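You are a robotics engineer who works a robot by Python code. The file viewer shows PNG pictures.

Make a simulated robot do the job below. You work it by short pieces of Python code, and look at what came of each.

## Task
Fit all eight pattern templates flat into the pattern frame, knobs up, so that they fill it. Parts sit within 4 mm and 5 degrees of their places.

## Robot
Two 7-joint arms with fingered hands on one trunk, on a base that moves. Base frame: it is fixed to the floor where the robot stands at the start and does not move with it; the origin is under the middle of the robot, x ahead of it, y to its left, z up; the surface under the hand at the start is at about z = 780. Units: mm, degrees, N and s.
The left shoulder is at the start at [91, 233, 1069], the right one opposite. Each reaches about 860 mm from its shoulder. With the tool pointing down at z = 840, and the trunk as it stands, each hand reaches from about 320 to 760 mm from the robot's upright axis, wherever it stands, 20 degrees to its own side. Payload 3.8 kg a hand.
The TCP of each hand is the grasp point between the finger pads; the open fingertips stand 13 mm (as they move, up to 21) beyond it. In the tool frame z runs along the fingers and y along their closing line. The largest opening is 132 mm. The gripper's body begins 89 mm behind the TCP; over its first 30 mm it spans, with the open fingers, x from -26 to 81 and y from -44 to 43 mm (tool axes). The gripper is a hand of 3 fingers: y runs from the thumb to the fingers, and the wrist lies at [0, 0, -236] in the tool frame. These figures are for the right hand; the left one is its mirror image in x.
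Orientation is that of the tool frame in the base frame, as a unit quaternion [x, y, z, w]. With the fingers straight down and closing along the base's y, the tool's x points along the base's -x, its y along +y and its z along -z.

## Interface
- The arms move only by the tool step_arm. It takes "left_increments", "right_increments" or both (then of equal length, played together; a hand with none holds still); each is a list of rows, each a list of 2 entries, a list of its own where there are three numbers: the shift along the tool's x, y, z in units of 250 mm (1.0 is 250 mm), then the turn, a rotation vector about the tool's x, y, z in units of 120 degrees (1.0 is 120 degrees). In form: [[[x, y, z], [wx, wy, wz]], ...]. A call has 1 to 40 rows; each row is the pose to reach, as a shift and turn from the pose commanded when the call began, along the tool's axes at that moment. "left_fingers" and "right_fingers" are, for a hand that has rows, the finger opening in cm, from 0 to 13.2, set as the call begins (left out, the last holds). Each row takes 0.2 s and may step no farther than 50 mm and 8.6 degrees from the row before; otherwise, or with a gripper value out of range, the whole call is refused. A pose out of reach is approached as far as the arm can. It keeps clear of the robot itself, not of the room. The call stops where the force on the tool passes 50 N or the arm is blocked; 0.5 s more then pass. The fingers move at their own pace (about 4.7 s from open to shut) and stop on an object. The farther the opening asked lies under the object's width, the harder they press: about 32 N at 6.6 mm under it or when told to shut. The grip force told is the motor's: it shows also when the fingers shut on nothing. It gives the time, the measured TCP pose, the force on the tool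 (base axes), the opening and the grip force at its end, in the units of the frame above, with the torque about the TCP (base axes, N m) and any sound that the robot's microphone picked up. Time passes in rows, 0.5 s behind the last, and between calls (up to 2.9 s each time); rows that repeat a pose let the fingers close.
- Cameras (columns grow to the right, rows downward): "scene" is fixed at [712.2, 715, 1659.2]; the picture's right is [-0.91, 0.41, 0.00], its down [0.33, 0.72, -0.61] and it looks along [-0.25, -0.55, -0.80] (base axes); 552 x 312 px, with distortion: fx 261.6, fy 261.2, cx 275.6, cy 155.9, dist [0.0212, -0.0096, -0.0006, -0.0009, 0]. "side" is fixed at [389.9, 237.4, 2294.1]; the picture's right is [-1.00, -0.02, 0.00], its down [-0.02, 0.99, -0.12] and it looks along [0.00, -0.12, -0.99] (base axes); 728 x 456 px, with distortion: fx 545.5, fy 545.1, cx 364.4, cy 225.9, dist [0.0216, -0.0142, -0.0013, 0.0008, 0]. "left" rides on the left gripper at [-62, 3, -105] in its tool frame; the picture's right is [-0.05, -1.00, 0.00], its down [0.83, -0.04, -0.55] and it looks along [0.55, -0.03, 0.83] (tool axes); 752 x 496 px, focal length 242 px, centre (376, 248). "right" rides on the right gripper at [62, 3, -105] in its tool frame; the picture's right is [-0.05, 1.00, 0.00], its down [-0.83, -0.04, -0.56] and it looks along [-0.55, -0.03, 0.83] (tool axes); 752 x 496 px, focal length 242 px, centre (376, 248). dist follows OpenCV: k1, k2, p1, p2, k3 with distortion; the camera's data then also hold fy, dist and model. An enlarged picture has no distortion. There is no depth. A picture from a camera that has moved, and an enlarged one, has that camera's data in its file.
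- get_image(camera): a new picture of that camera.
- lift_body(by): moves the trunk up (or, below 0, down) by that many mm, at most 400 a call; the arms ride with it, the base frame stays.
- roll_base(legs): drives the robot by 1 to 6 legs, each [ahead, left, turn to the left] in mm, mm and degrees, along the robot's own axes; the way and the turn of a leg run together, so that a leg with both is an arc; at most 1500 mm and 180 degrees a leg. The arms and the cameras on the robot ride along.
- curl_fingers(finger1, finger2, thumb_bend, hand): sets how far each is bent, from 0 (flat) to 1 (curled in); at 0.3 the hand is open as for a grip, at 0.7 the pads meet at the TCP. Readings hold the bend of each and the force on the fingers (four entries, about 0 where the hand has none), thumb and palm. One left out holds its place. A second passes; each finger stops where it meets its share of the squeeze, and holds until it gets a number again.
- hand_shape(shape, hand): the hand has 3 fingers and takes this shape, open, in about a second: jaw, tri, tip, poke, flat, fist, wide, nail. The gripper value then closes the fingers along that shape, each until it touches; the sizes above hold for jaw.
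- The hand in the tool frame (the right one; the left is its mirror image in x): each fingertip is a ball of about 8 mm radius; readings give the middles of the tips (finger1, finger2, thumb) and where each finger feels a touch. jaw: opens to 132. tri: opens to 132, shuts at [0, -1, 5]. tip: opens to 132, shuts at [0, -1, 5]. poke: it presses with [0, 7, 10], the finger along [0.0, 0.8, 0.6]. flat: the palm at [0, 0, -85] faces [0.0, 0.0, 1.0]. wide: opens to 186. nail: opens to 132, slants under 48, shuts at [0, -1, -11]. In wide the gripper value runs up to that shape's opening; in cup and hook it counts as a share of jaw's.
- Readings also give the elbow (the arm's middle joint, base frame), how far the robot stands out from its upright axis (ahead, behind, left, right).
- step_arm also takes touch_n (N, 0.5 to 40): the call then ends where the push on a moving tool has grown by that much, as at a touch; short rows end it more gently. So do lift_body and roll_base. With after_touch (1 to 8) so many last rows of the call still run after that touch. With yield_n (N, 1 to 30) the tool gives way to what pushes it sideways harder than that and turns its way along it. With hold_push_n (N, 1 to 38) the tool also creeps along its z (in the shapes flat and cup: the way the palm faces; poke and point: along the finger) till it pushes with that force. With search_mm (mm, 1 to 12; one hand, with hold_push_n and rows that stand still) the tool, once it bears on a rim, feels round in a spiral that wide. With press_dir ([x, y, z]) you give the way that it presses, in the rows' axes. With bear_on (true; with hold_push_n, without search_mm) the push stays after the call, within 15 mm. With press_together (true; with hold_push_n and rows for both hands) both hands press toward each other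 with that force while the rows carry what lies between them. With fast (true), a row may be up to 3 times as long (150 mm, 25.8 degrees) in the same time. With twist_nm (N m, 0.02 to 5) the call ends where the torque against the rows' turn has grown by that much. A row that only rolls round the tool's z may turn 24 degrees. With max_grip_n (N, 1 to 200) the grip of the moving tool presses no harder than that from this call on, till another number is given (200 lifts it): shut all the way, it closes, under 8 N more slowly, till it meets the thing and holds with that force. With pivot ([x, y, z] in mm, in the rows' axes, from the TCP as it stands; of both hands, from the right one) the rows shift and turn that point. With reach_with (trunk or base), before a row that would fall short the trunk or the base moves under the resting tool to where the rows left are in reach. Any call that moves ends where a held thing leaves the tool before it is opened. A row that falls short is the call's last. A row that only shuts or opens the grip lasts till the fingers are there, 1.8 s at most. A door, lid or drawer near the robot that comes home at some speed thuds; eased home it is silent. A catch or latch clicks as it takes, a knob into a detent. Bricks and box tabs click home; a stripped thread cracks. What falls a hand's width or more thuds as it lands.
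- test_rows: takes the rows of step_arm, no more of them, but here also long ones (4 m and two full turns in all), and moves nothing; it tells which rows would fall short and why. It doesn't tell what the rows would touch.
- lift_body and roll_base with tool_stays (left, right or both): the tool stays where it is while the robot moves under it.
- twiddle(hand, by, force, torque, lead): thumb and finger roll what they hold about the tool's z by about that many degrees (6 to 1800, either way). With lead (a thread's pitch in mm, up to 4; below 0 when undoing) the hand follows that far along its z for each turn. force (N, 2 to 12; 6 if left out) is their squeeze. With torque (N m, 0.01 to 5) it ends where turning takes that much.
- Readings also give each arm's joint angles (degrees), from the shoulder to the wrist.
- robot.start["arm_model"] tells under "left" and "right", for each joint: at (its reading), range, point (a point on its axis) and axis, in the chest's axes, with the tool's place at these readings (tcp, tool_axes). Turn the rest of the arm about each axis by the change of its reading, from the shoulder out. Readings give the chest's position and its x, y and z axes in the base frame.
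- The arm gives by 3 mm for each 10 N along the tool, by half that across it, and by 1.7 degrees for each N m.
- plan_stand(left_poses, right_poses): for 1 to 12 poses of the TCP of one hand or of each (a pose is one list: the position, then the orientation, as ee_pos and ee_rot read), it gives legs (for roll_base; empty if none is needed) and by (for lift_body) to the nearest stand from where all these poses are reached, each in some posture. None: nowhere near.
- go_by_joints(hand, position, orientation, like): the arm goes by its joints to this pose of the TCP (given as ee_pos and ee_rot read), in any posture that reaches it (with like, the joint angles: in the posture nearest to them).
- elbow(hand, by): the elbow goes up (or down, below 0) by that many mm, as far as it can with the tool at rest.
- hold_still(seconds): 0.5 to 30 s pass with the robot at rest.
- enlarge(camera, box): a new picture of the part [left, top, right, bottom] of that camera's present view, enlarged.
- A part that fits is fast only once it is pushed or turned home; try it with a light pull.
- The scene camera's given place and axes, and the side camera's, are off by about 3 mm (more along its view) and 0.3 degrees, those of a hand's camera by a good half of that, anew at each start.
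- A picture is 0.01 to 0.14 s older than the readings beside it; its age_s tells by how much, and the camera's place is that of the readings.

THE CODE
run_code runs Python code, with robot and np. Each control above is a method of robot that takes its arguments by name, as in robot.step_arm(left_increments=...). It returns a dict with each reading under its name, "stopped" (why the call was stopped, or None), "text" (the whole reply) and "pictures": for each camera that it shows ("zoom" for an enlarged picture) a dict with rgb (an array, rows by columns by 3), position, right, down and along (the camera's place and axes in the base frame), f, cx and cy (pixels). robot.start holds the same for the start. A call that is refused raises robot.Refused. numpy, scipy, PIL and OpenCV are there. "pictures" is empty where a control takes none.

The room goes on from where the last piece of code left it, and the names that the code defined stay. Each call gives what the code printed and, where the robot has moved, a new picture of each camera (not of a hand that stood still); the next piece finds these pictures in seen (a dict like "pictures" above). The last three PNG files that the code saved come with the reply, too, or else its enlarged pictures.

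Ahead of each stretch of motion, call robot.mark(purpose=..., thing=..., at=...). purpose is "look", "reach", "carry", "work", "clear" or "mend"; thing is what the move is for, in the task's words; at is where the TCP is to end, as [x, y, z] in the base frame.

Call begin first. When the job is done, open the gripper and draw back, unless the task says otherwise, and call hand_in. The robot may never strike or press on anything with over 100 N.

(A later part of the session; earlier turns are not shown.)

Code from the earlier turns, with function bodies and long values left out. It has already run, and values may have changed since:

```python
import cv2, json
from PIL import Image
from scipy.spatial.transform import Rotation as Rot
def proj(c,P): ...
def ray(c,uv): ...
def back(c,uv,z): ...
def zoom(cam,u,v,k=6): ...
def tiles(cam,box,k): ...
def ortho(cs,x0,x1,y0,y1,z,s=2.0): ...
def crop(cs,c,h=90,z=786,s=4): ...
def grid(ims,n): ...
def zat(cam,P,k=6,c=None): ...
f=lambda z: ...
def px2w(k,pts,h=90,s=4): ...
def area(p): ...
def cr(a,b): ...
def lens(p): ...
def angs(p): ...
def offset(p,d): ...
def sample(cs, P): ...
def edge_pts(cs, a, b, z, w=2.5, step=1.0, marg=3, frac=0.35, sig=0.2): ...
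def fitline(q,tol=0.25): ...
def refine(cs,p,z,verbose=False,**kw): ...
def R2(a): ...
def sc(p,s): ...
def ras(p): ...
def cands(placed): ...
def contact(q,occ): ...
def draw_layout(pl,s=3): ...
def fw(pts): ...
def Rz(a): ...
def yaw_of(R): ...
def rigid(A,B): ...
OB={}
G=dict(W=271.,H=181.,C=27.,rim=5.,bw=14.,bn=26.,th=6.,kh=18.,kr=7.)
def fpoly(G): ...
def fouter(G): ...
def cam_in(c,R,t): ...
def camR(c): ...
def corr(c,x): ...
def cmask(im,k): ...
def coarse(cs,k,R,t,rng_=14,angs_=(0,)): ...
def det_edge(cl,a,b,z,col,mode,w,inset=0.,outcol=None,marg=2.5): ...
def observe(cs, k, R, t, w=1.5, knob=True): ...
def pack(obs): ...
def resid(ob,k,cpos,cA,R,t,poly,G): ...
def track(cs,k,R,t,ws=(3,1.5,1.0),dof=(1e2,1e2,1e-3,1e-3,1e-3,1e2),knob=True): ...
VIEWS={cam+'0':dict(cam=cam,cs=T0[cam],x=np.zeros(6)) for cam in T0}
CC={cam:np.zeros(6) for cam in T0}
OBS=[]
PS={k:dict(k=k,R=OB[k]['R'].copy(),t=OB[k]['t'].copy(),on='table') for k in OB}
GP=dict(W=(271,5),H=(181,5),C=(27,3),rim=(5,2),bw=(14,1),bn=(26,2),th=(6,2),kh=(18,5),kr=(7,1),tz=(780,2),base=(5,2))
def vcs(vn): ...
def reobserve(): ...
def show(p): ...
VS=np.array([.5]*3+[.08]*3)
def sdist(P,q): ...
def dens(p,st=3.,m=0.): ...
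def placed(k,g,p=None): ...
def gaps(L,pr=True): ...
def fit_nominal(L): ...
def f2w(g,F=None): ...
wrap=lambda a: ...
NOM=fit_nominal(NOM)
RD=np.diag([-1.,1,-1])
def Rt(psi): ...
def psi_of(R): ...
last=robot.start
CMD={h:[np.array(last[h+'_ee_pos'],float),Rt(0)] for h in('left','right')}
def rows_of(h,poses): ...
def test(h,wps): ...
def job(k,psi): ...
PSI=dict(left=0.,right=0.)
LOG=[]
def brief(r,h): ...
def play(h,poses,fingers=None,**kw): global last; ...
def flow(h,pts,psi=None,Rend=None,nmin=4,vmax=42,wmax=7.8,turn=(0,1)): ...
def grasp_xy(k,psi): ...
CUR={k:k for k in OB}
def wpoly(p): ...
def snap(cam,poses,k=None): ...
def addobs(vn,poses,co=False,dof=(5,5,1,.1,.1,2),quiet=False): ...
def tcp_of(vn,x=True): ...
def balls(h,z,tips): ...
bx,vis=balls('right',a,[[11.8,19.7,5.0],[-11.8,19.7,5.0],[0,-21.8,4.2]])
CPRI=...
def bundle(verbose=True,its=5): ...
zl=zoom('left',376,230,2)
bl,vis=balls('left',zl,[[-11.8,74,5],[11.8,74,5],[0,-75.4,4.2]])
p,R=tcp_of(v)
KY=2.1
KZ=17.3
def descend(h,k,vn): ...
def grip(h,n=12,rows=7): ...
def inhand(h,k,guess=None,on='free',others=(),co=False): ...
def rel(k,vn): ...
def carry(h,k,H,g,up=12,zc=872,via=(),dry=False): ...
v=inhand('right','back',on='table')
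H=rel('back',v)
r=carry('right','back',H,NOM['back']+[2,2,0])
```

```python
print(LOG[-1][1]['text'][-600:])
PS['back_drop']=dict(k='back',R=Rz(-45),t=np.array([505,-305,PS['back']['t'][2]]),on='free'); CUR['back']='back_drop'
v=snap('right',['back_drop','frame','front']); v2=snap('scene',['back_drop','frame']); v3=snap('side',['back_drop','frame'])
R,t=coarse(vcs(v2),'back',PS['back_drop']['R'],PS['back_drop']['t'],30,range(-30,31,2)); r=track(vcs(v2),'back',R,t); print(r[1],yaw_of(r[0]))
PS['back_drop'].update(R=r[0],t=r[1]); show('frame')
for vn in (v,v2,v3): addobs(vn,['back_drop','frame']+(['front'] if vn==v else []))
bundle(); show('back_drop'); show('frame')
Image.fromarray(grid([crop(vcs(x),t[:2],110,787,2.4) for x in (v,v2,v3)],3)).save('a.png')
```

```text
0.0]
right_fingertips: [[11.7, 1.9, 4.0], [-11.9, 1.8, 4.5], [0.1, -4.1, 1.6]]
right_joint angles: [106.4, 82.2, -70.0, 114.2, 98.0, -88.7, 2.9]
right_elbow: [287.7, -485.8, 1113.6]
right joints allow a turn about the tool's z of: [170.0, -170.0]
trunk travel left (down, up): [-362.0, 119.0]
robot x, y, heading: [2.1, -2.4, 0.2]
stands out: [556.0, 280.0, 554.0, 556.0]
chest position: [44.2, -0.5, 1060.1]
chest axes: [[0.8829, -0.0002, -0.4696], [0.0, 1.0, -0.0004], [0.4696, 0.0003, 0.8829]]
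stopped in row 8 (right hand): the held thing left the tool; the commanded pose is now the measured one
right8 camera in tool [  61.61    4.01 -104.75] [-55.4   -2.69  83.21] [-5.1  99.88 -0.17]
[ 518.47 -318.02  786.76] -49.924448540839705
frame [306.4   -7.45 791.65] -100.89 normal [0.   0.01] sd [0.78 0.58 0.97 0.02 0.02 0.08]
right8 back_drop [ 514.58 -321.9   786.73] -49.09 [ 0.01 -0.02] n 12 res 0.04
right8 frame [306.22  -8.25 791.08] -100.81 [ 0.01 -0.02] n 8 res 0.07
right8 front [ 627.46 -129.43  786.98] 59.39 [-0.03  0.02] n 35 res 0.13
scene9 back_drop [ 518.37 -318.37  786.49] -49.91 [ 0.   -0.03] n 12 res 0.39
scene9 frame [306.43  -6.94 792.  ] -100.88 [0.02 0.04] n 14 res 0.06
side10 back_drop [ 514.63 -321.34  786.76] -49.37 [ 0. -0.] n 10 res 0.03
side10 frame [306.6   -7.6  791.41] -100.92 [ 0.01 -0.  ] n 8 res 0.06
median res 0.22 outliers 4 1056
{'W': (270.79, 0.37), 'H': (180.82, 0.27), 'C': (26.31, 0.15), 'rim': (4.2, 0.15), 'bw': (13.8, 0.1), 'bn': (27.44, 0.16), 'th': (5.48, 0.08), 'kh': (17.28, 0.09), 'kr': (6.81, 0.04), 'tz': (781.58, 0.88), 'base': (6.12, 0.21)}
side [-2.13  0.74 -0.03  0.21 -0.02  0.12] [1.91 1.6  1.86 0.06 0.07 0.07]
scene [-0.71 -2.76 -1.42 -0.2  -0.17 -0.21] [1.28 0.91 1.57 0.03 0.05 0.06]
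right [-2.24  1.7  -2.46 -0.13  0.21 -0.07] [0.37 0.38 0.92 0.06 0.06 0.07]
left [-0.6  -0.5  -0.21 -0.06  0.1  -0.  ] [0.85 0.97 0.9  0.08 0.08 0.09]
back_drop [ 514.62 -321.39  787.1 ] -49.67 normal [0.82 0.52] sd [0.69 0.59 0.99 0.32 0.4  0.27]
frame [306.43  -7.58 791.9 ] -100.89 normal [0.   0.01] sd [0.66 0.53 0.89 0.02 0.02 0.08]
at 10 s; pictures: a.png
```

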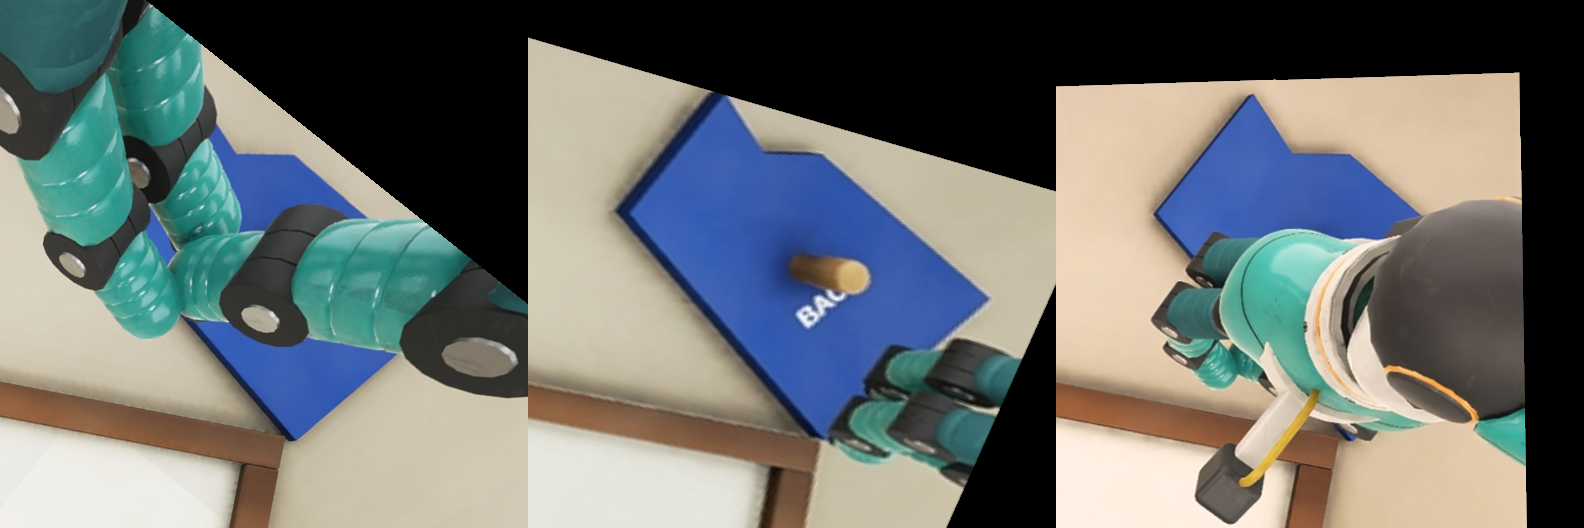

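```python
OBS[:]=[o for o in OBS if not(o['v']==v2 and o['pose']=='back_drop')]; PS['back_drop']['on']='table'; bundle(False); show('back_drop')
p,R=tcp_of(v); off=CMD['right'][0]-p; print('cmd-actual',off)
e=PS['back_drop']['t']-Rt(-20)@[0,KY,17.0]+off
robot.mark(purpose='mend',thing='BACK pattern template',at=[float(x) for x in e.round(1)])
r=play('right',flow('right',[np.r_[e[:2],865],np.r_[e[:2],835],e],-20,nmin=13),fingers=26)
v=snap('right',['back_drop']); addobs(v,['back_drop']); H=rel('back',v)
Image.fromarray(zoom('right',385,235,4)['rgb']).save('a.png')
```

```text
back_drop [ 514.27 -321.73  787.11] -49.16 normal [ 0. -0.] sd [0.68 0.54 0.88 0.02 0.02 0.14]
cmd-actual [-0.9  -0.68  0.11]
t 13.2 stopped None pos [513.1, -324.2, 802.8] cmd [ 512.66 -324.39  804.22] psi -20.15 tilt [-0.07  0.25] 
  F [0.2, 0.0, 0.0] gap 25.4 grip 0.1 ff [0.0, 0.1, 0.0, 0.0, 0.0, 0.0] tips [[11.1, 21.7, 5.6], [-12.1, 20.4, 4.4], [-0.9, -21.5, 3.1]] 
  q [95.8, 83.6, -71.0, 102.8, 93.3, -80.7, -27.8] chest [44.2, -1.0, 1060.1]
   right joints allow a turn about the tool's z of [200.0, -140.0]
right11 camera in tool [  61.12    3.61 -103.83] [-55.38  -2.72  83.22] [-5.03 99.88 -0.1 ]
right11 back_drop [ 514.5  -322.47  785.42] -49.21 [ 0.01 -0.02] n 29 res 0.04
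in tool [ 0.56  2.05 14.5 ] normal [0.17 0.32] yaw -29.08
at 13 s; pictures: scene, right, side, a.png
```

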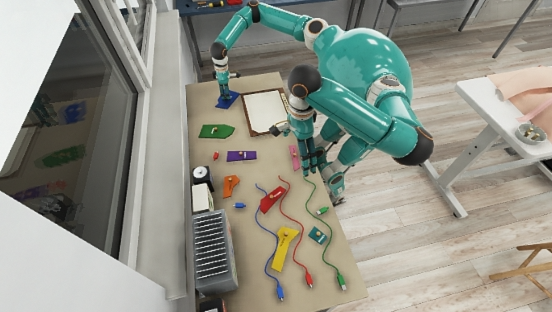

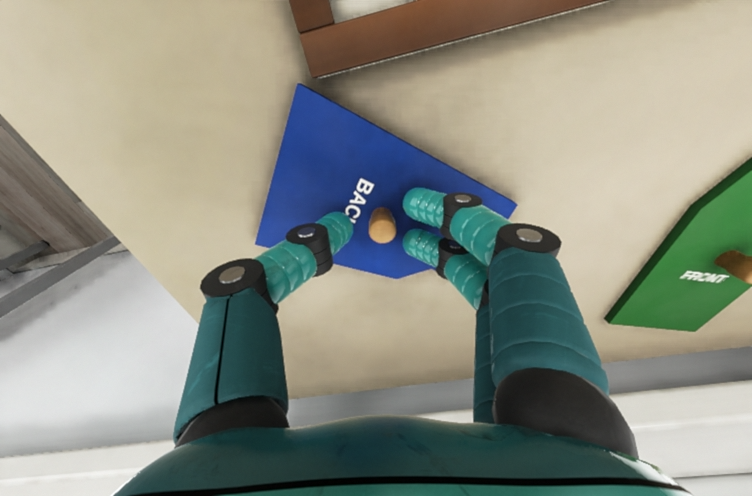

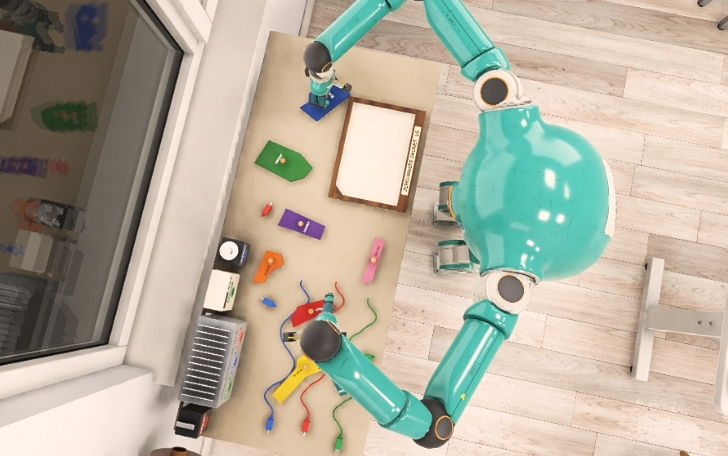

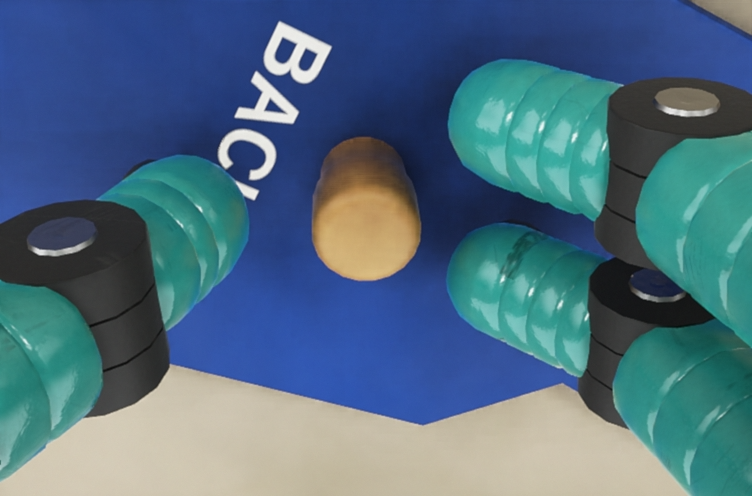

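```python
VS=np.array([.7]*3+[.09]*3)
def grip(h,n=5,rows=5,gap=4): return play(h,[tuple(CMD[h])]*rows,fingers=gap,max_grip_n=n)
r=grip('right')
v=inhand('right','back',on='table'); H=rel('back',v)
Image.fromarray(zoom('right',385,235,4)['rgb']).save('a.png')
```

```text
t 14.9 stopped None pos [513.0, -324.3, 802.8] cmd [ 512.66 -324.39  804.22] psi -20.15 tilt [-0.07  0.25] 
  F [-0.3, 0.3, -0.6] gap 5.7 grip 3.9 ff [1.2, 1.6, 0.1, 0.0, 2.1, 0.0] tips [[12.4, 8.9, 5.3], [-12.5, 11.3, 5.8], [0.4, -11.0, 3.9]] 
  q [95.8, 83.6, -71.0, 102.8, 93.3, -80.8, -27.8] chest [44.2, -0.9, 1060.1]
   left_mean force [-0.01, 0.05, 0.06]
   right_mean force [0.0, -0.11, -0.11]
   right_touch [[5.2, 5.8, 5.8], [-5.9, 7.4, 5.4], [0.8, -4.1, 4.4]]
   right joints allow a turn about the tool's z of [200.0, -140.0]
right12 camera in tool [  61.15    3.71 -103.82] [-55.36  -2.79  83.22] [-5.12 99.88 -0.07]
back_11 [ 514.51 -321.84  785.34] -49.33 normal [-0.02  0.  ] edges [0, 1, 2, 3, 5] res 0.04
in tool [ 0.18  2.14 16.26] normal [0.19 0.29] yaw -29.2
at 15 s; pictures: scene, right, side, a.png
```

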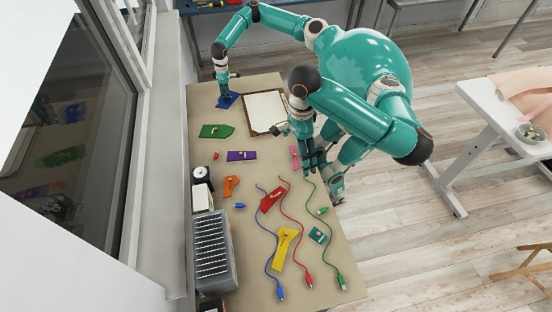

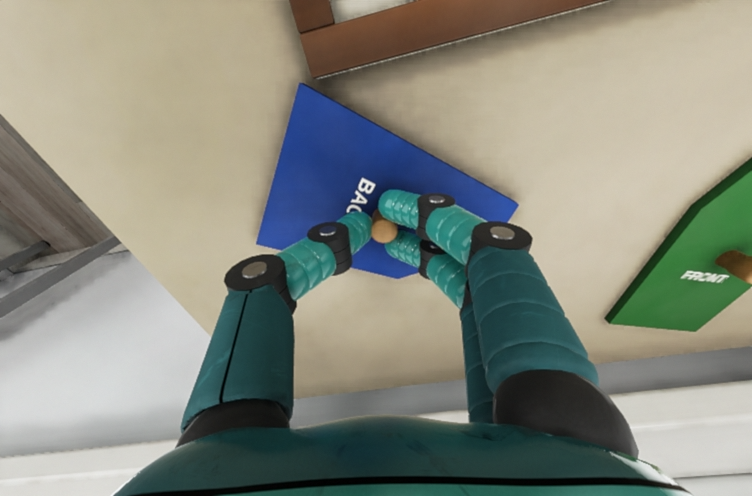

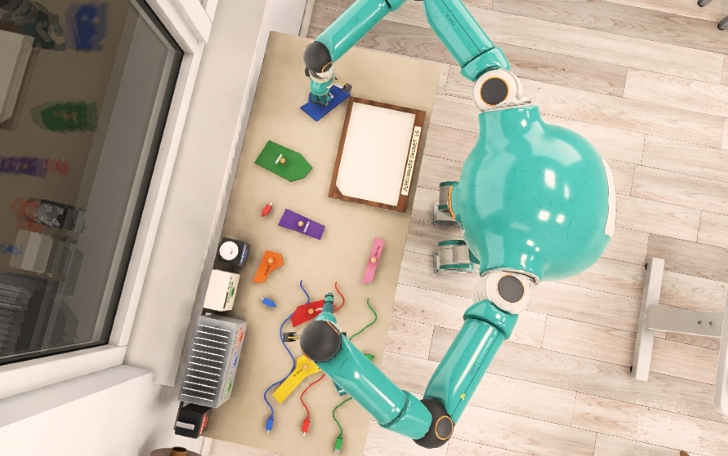

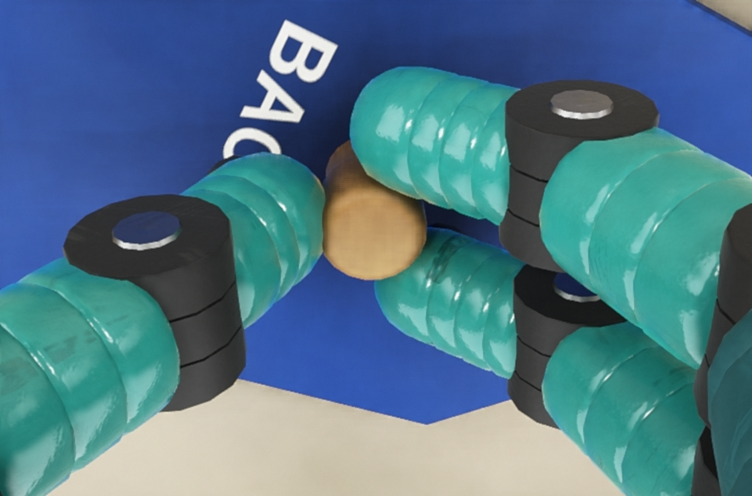

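```python
R,t=f2w(NOM['back']); robot.mark(purpose='carry',thing='BACK pattern template',at=[float(x) for x in (t+[0,0,17]).round(1)])
p0=CMD['right'][0]
r=play('right',flow('right',[p0+[1.5,-1.5,16]],nmin=5))
v=inhand('right','back',H); H=rel('back',v)
Image.fromarray(zoom('right',385,235,4)['rgb']).save('a.png')
```

```text
t 16.4 stopped None pos [515.9, -326.1, 819.2] cmd [ 514.16 -325.89  820.22] psi -20.15 tilt [-0.07  0.25] 
  F [-0.2, -0.7, -0.2] gap 4.3 grip 3.3 ff [1.7, 2.0, 0.1, 0.1, 2.4, 0.1] tips [[12.6, 6.5, 4.5], [-12.5, 11.3, 5.8], [0.4, -11.0, 3.9]] 
  q [98.2, 84.3, -71.8, 102.5, 94.9, -82.0, -28.4] chest [43.7, -0.3, 1061.8]
   right_touch [[5.3, 6.3, 4.9], [-6.1, 7.0, 5.6], [0.2, -3.8, 3.3]]
   right joints allow a turn about the tool's z of [200.0, -140.0]
right13 camera in tool [  63.58    3.36 -105.22] [-55.42  -2.63  83.19] [-5.19 99.86 -0.29]
back_12 [ 515.18 -323.4   802.84] -49.52 normal [-1.11  2.7 ] edges [0, 1, 2, 3, 5] res 0.1
in tool [ 0.01  1.71 16.61] normal [2.11 2.58] yaw -29.35
at 16 s; pictures: scene, right, side, a.png
```

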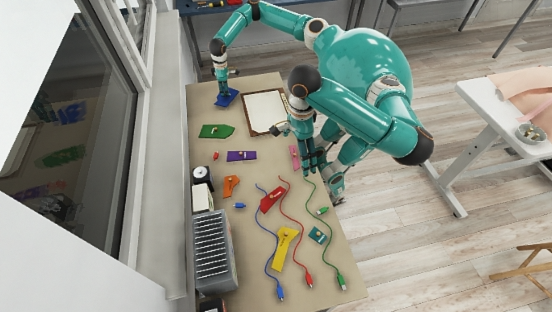

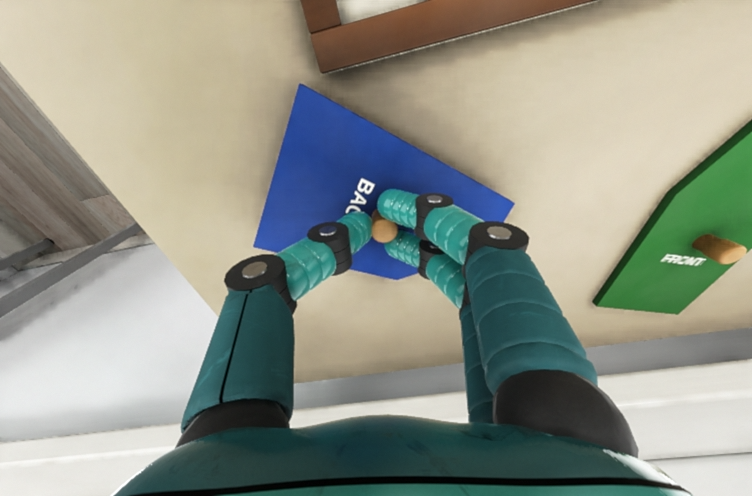

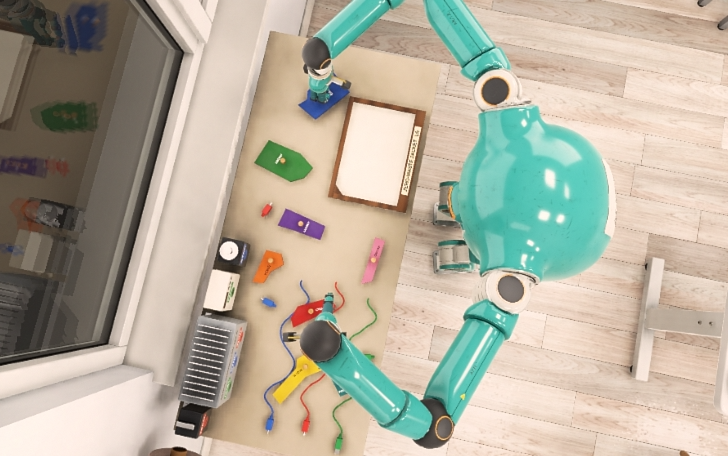

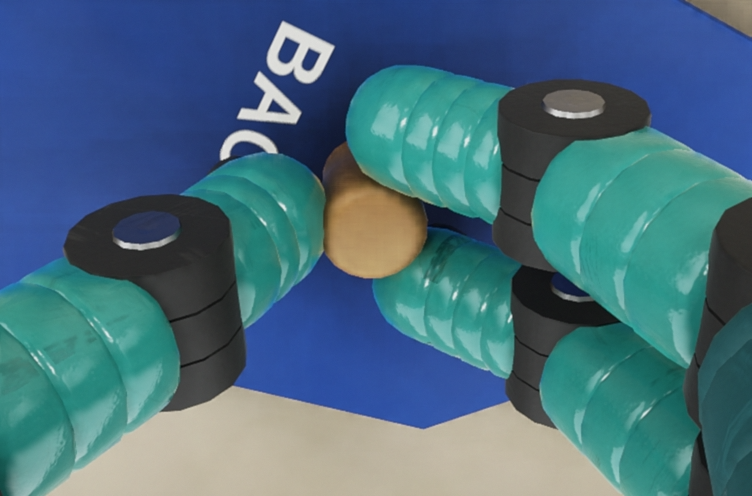

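```python
def carry(h,k,H,g,up=14,zc=866,via=(),dry=False,nmin=16,zt=846):
    R,t=f2w(g); dpsi=wrap(yaw_of(R)-yaw_of(PS[CUR[k]]['R'])); psi=PSI[h]+dpsi; e=t-Rt(psi)@H[1]; p0=CMD[h][0]
    poses=flow(h,[p0+[0,0,12],np.r_[p0[:2],zc],*via,np.r_[e[:2],zc],np.r_[e[:2],zt],e+[0,0,up]],psi,turn=(0.08,0.86),nmin=nmin)
    tr=robot.test_rows(**{h+'_increments':rows_of(h,poses)})['text']; print(len(poses),'rows, psi',round(psi,1),tr.split('\n')[0])
    if dry or 'every row' not in tr: return None
    robot.mark(purpose='carry',thing=k.upper()+' pattern template',at=[float(x) for x in e.round(1)])
    return play(h,poses)
def seen_pose(vn,k,dof=(3,3,1.5,.1,.1,1)):
    P=PS[CUR[k]]; r=track(vcs(vn),k,P['R'],P['t'],dof=dof); return None if r is None else dict(R=r[0],t=r[1])
def inframe(P,F): R=F['R'].T@P['R']; t=F['R'].T@(P['t']-F['t']); return np.r_[t[:2],yaw_of(R)],t[2]-(G['th']-G['rim']),np.degrees(R[:2,2])
def fview(vn,z=0,s=3.2,polys=(),box=(-25,295,-35,205)):
    F=PS['frame']; cl=[cam_in(c,F['R']@Rz(90),F['t']) for c in vcs(vn)]; im=ortho(cl,box[2],box[3],-box[1],-box[0],z,s)
    for q in polys: cv2.polylines(im,[np.round((np.stack([q[:,0]-box[0],box[3]-q[:,1]],1)*s-.5)*16).astype(np.int32)],True,(255,0,255),1,cv2.LINE_AA,4)
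    return im
r=carry('right','back',H,NOM['back']+[2,2,0],zc=850,zt=838)
v=inhand('right','back',H,others=['frame']); H=rel('back',v)
F=seen_pose(v,'frame'); print(inframe(PS[CUR['back']],F),NOM['back'])
Image.fromarray(fview(v)).save('a.png')
```

```text
16 rows, psi -71.3 every row is in reach
t 20.0 stopped None pos [359.1, -63.0, 822.8] cmd [358.93 -62.33 823.83] psi -71.45 tilt [-0.16 -0.03] 
  F [-1.3, -0.1, -0.2] gap 5.0 grip 4.6 ff [1.4, 1.7, 0.1, 0.0, 0.8, 0.1] tips [[12.8, 9.0, 5.3], [-12.1, 11.4, 5.8], [0.4, -11.0, 3.9]] 
  q [110.9, 52.6, -75.6, 129.5, 90.1, -86.5, 82.9] chest [43.4, 0.3, 1061.6]
   right_touch [[4.4, 6.5, 4.9], [-6.7, 8.3, 5.7], [0.0, -3.2, 4.2]]
   right joints allow a turn about the tool's z of [90.0, -250.0]
right14 camera in tool [  62.53    3.69 -105.28] [-55.41  -2.7   83.2 ] [-5.06 99.88 -0.13]
back_13 [361.36 -61.14 806.21] -101.14 normal [ 2.46 -0.14] edges [0, 1, 2, 3, 5] res 0.05
right14 frame [306.19  -6.62 792.03] -100.86 [ 0.   -0.03] n 16 res 0.13
in tool [ 0.53  2.05 16.87] normal [-0.9   2.25] yaw -29.75
(array([43.14, 64.45, -0.28]), np.float64(12.938745939740809), array([-0.36,  2.43])) [40.94 61.43  0.07]
at 20 s; pictures: scene, right, side, a.png
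```

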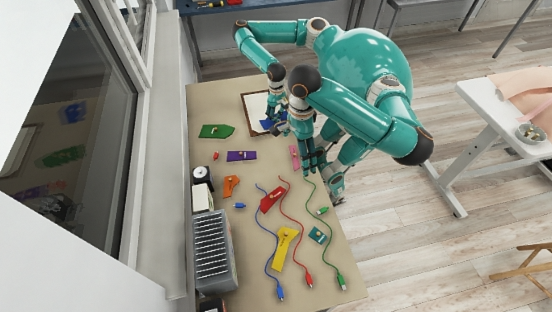

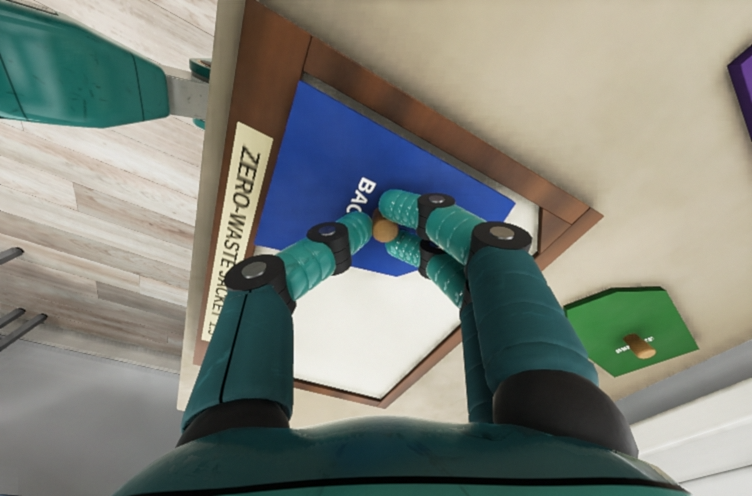

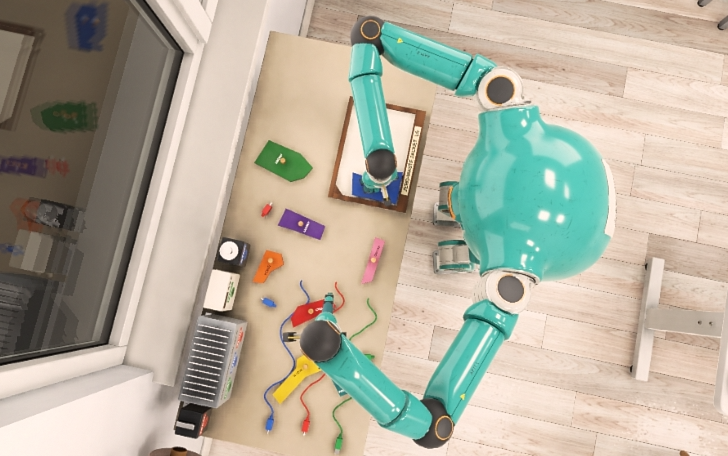

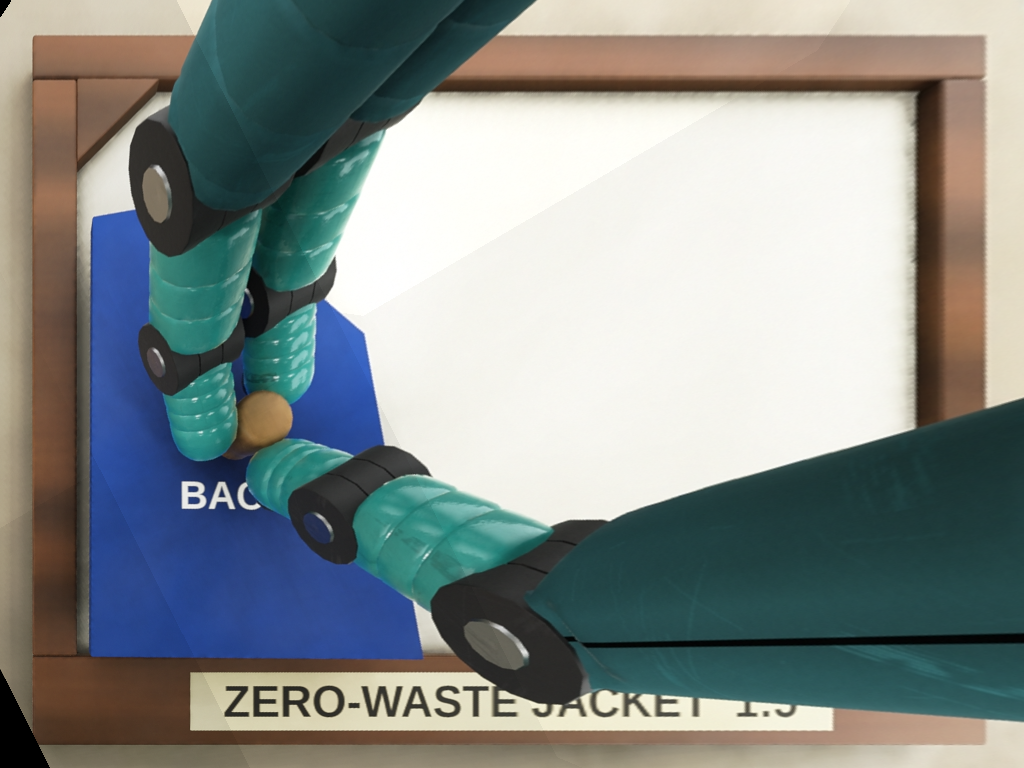

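```python
def held_state(k,vn):
    F=seen_pose(vn,'frame'); g,z,n=inframe(PS[CUR[k]],F); g=g+np.r_[np.radians(n)*11.5,0]; print(k,'level pose',g,'height',round(float(z),2),'lean',n); return g,z,n
def fmove(h,k,H,g0,z0,steps,**kw):
    # steps: (pose in the frame, height, rows)
    p0,R0=CMD[h]; FR_=PS['frame']['R']; piv=R0@H[1]; poses=[]; a=np.r_[g0,z0]; s=a.copy()
    for g,z,n in steps:
        b=np.r_[g,z]
        for i in range(1,n+1):
            u=i/n; u=0.5*u+0.5*(3*u*u-2*u**3); d=a+(b-a)*u-s; Rd=Rz(d[2])
            poses.append((p0+FR_@[d[0],d[1],d[3]]+piv-Rd@piv,Rd@R0))
        a=b
    return play(h,poses,**kw)
g,z,n=held_state('back',v)
r=fmove('right','back',H,g,z,[([42.3,63.3,0.07],-0.5,6),([39.4,59.9,0.07],-0.5,4)])
v=inhand('right','back',(H[0],H[1]),others=['frame']); H=rel('back',v); g,z,n=held_state('back',v)
Image.fromarray(fview(v)).save('a.png')
```

```text
back level pose [43.07 64.94 -0.28] height 12.94 lean [-0.36  2.43]
t 22.5 stopped None pos [355.6, -58.3, 810.1] cmd [354.69 -57.78 810.39] psi -70.88 tilt [0.07 0.09] 
  F [2.1, -2.7, 1.1] gap 3.8 grip 1.2 ff [1.0, 3.5, 0.0, 0.1, 1.4, 0.1] tips [[11.8, 7.8, 4.8], [-12.1, 11.4, 5.8], [0.4, -11.0, 3.9]] 
  q [109.7, 51.1, -76.7, 129.4, 87.9, -86.1, 83.7] chest [43.5, -0.0, 1061.6]
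   right_touch [[5.1, 6.2, 5.2], [-5.2, 8.3, 6.4], [0.3, -3.5, 3.9]]
   right joints allow a turn about the tool's z of [90.0, -250.0]
right15 camera in tool [  63.63    2.29 -104.72] [-55.58  -3.14  83.07] [-5.22 99.86  0.29]
back_14 [356.25 -56.96 793.14] -100.7 normal [0.13 1.04] edges [0, 1, 2, 3, 5] res 0.08
right15 frame [303.81  -6.13 791.72] -100.83 [ 0.01 -0.04] n 16 res 0.15
in tool [-0.33  2.31 16.83] normal [0.88 0.44] yaw -29.8
back level pose [39.86 61.04  0.13] height 0.19 lean [-1.08 -0.08]
at 22 s; pictures: scene, right, side, a.png
```

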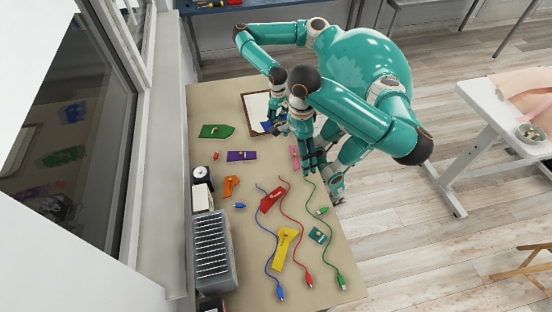

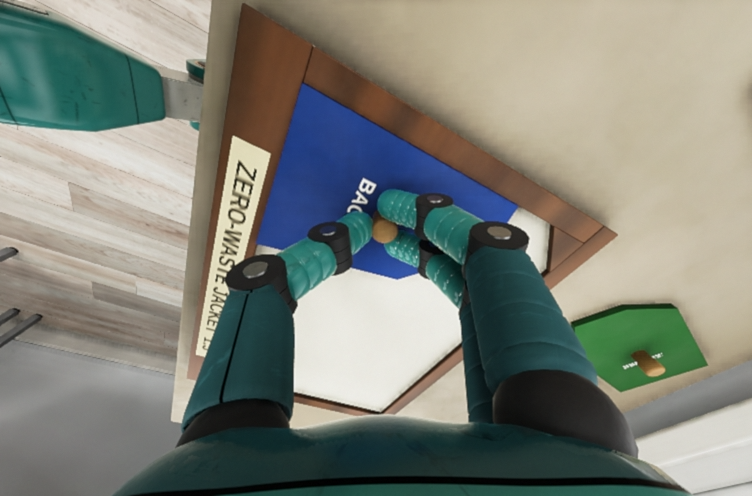

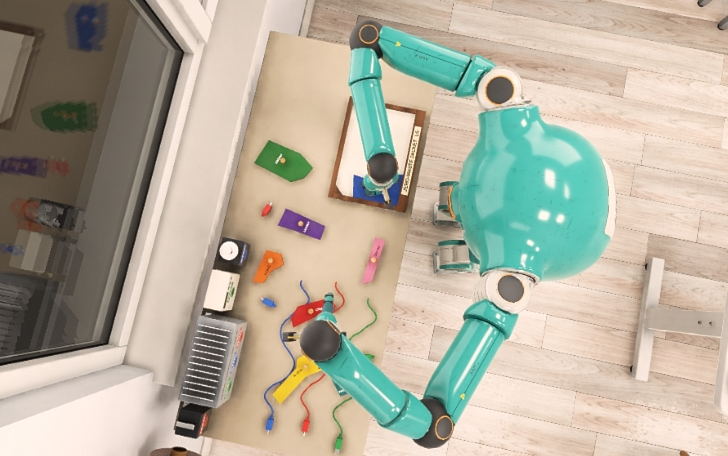

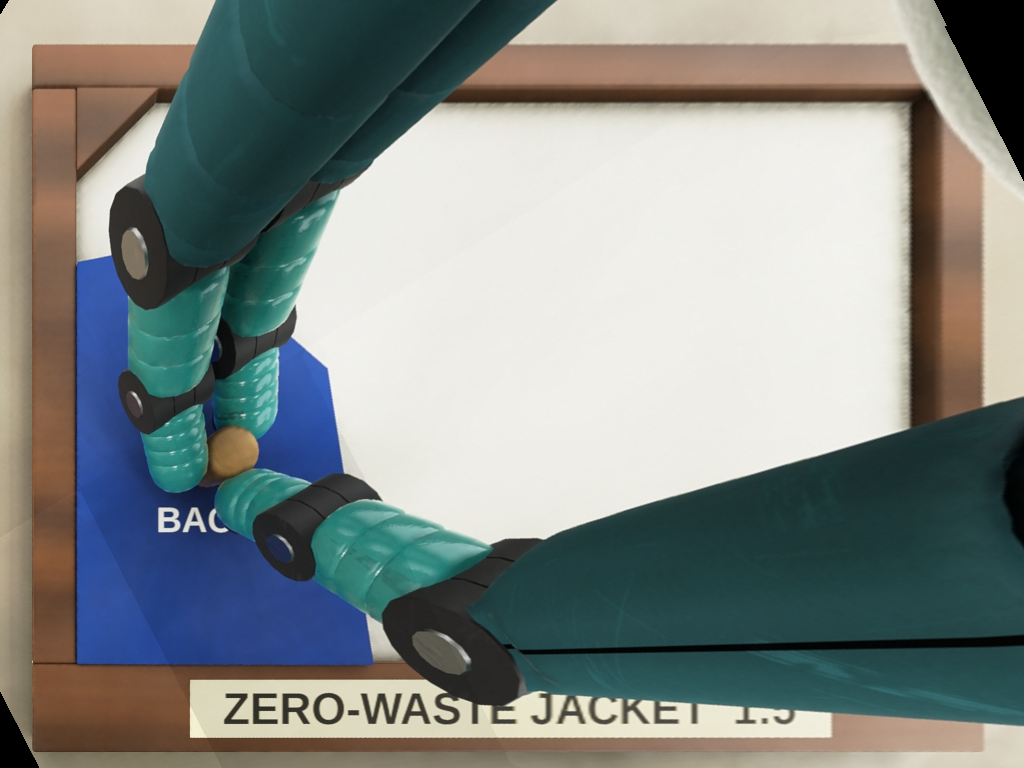

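```python
def leave(h,k,e,psi,zc=875,via=(),fingers=26,**kw):
    p0=CMD[h][0]; e=np.array(e,float)
    poses=[tuple(CMD[h])]*3+flow(h,[p0+[0,0,28],np.r_[p0[:2],zc],*via,np.r_[e[:2],max(zc,e[2]-.01)],e],psi,turn=(0.08,0.95),**kw)
    tr=robot.test_rows(**{h+'_increments':rows_of(h,poses)})['text']; print(len(poses),'rows',tr.split('\n')[0])
    if 'every row' not in tr: return None
    robot.mark(purpose='clear',thing=k.upper()+' pattern template',at=[float(x) for x in e.round(1)])
    return play(h,poses,fingers=fingers)
IN=[]; LAY={}
def survey(new=None,g=None,extra=(),pic=True):
    if new: IN.append(new); LAY[new]=np.array(g,float)
    vn=snap('side',[CUR['frame']]); F=seen_pose(vn,'frame',(5,5,.01,.01,.01,2)); print('frame',F['t'],round(yaw_of(F['R']),2),'was',PS['frame']['t'])
    for k in IN:
        R,t=f2w(LAY[k],F); r=track(vcs(vn),k,R,t,ws=(1.5,1.0,0.8),dof=(2,2,.01,.01,.01,1.5))
        if r is None: print(k,'hidden'); continue
        gg=inframe(dict(R=r[0],t=r[1]),F)[0]; ed=sorted(set(r[2]['i'][r[2]['kind']!='knob'].tolist())); print(k,gg,'off nominal',gg-NOM[k],'edges',ed,'res',np.abs(r[3]).mean().round(2))
        if len(ed)>=3: LAY[k]=gg
    gaps(LAY)
    if pic: Image.fromarray(fview(vn,1.3,4.2)).save('a.png')
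    del VIEWS[vn]
r=leave('right','back',[530,-380,890],-5)
survey('back',g)
for h,k,psi in [('left','collar',0),('left','sleeve',-35),('left','yoke',0),('left','facing',40),('left','pocket',0)]:
    print(h,k,test(h,job(k,psi))['text'].split('\n')[0])
```

```text
17 rows every row is in reach
t 27.2 stopped None pos [528.7, -378.4, 889.6] cmd [ 530. -380.  890.] psi -4.81 tilt [-0.21  0.35] 
  F [1.2, -0.2, -0.7] gap 26.3 grip 0.0 ff [0.0, 0.1, 0.0, 0.1, 0.0, 0.0] tips [[11.5, 21.0, 4.9], [-12.2, 21.7, 4.9], [0.7, -22.2, 3.8]] 
  q [100.3, 87.9, -65.0, 94.1, 98.8, -92.0, -54.0] chest [44.0, -0.5, 1062.6]
   right joints allow a turn about the tool's z of [220.0, -110.0]
frame [306.24  -7.54 791.94] -100.86 was [306.38  -7.62 791.94]
back [40.22 61.15  0.11] off nominal [-0.72 -0.28  0.04] edges [0, 1, 2, 3, 4, 5] res 0.1
back-L 0.20, back-B 0.35
left collar every row is in reach
left sleeve every row is in reach
left yoke every row is in reach
left facing every row is in reach
left pocket every row is in reach
at 27 s; pictures: scene, right, side, a.png
```

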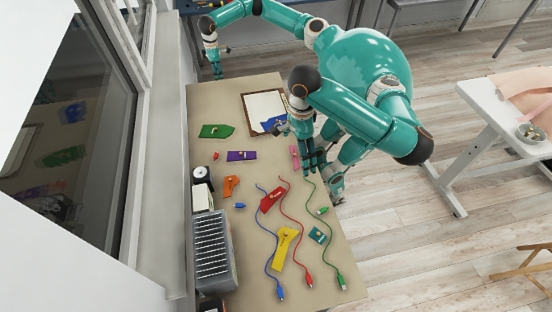

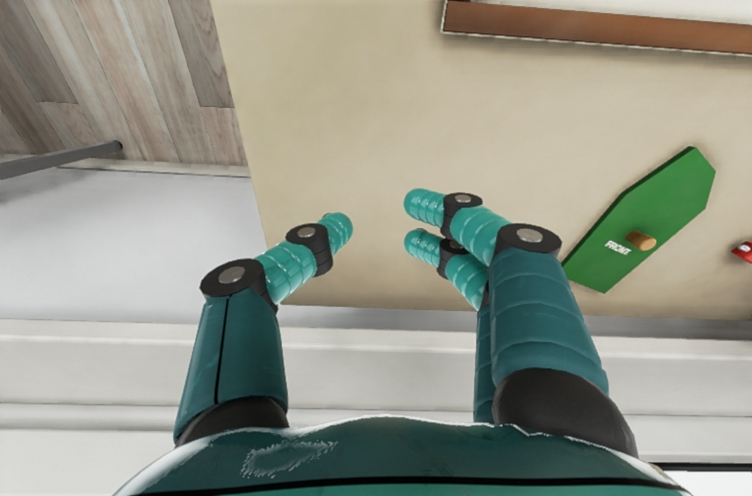

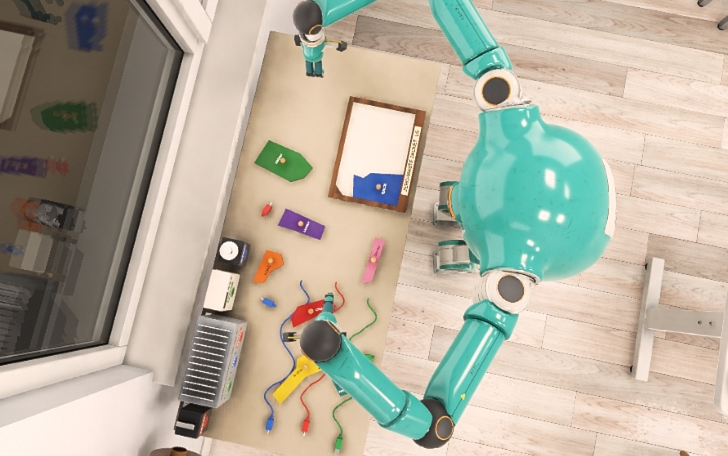

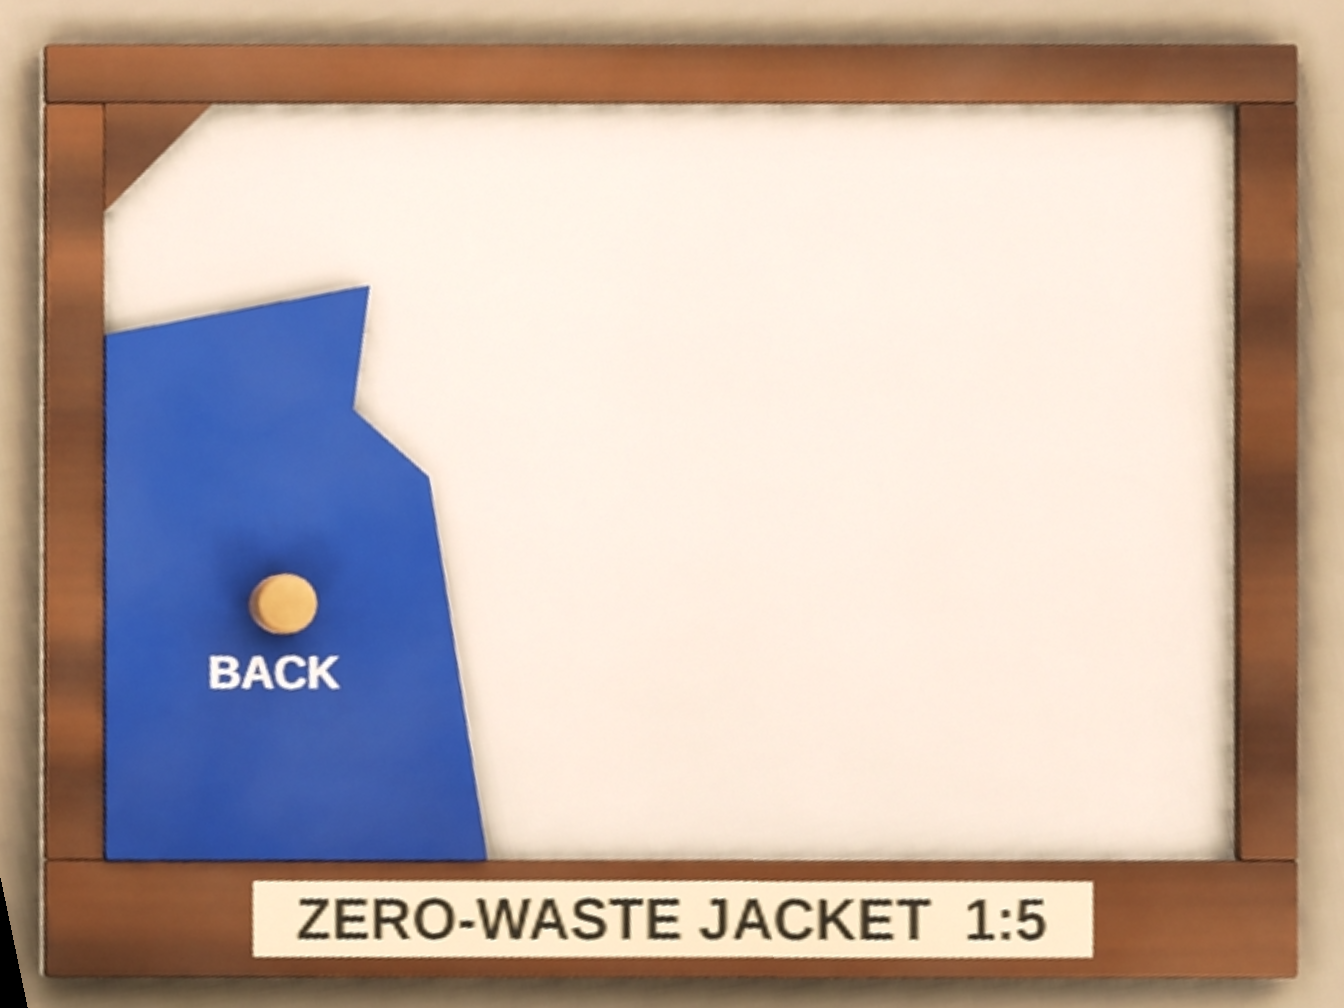

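```python
PS['collar']['on']='table'; bundle(); NOM=fit_nominal(NOM)
def reach(h,k,psi,z=835,nmin=10,fingers=26,via=()):
    e=np.r_[grasp_xy(CUR[k],psi),z]; p0=CMD[h][0]
    poses=flow(h,[*via,np.r_[e[:2],max(z+35,min(p0[2],930))],e],psi,nmin=nmin)
    tr=robot.test_rows(**{h+'_increments':rows_of(h,poses)})['text']; print(len(poses),'rows',tr.split('\n')[0])
    if 'every row' not in tr: return None
    robot.mark(purpose='reach',thing=k.upper()+' pattern template',at=[float(e[0]),float(e[1]),803.5])
    return play(h,poses,fingers=fingers)
r=reach('left','collar',10,nmin=19)
v=snap('left',['collar','sleeve','facing','pocket']); addobs(v,['collar','sleeve','facing','pocket','gusset'])
a=zoom('left',385,225,4); bl,vis=balls('left',a,[[-11.8,20.3,5.0],[11.8,20.3,5.0],[0,-21.6,4.1]]); Image.fromarray(vis).save('a.png')
```

```text
median res 0.2 outliers 2 1178
{'W': (271.3, 0.36), 'H': (181.28, 0.27), 'C': (26.33, 0.12), 'rim': (4.41, 0.08), 'bw': (13.8, 0.08), 'bn': (27.54, 0.15), 'th': (5.49, 0.08), 'kh': (17.31, 0.09), 'kr': (6.83, 0.04), 'tz': (780.79, 0.82), 'base': (6.0, 0.18)}
side [-2.7   0.28 -2.48  0.16  0.01  0.11] [1.89 1.57 1.94 0.06 0.07 0.08]
scene [-0.27 -2.05 -3.67 -0.22 -0.16 -0.23] [1.22 0.79 1.61 0.03 0.05 0.06]
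right [-1.92  1.73 -2.4  -0.14  0.21 -0.07] [0.34 0.36 0.83 0.05 0.06 0.07]
left [-1.61 -0.48 -0.33 -0.06  0.09 -0.02] [0.89 0.91 1.02 0.09 0.09 0.1 ]
gap [0.89 1.08] rms 0.042245331511576764
19 rows every row is in reach
t 31.3 stopped None pos [537.4, 284.7, 834.3] cmd [537.39 285.04 835.  ] psi 10.21 tilt [ 0.01 -0.11] 
  F [-0.9, -0.3, 0.7] gap 26.6 grip 0.1 ff [0.0, 0.0, 0.0, 0.0, 0.1, 0.0] tips [[-12.0, 20.9, 5.0], [12.2, 21.9, 4.7], [0.4, -22.1, 4.2]] 
  q [107.4, 78.0, -78.5, 98.4, -83.1, 83.1, -35.3] chest [44.7, 0.3, 1060.4]
   left joints allow a turn about the tool's z of [130.0, -200.0]
left16 camera in tool [ -63.18    3.74 -107.22] [55.74 -2.65 82.98] [ -4.87 -99.88   0.08]
left16 collar [538.55 287.6  786.09] -164.38 [0.01 0.  ] n 27 res 0.17
left16 sleeve [548.31 433.56 786.4 ] 128.91 [-0.01  0.03] n 29 res 0.62
left16 facing [371.46 146.4  786.55] -21.25 [ 0.01 -0.  ] n 14 res 0.06
left16 pocket [450.7  481.06 785.71] -157.06 [-0.01 -0.  ] n 11 res 0.16
left16 gusset none
camera shift by fingertips [-0.44  0.95 -0.56  8.08] res 0.1804653585104088
at 31 s; pictures: scene, left, side, a.png
```

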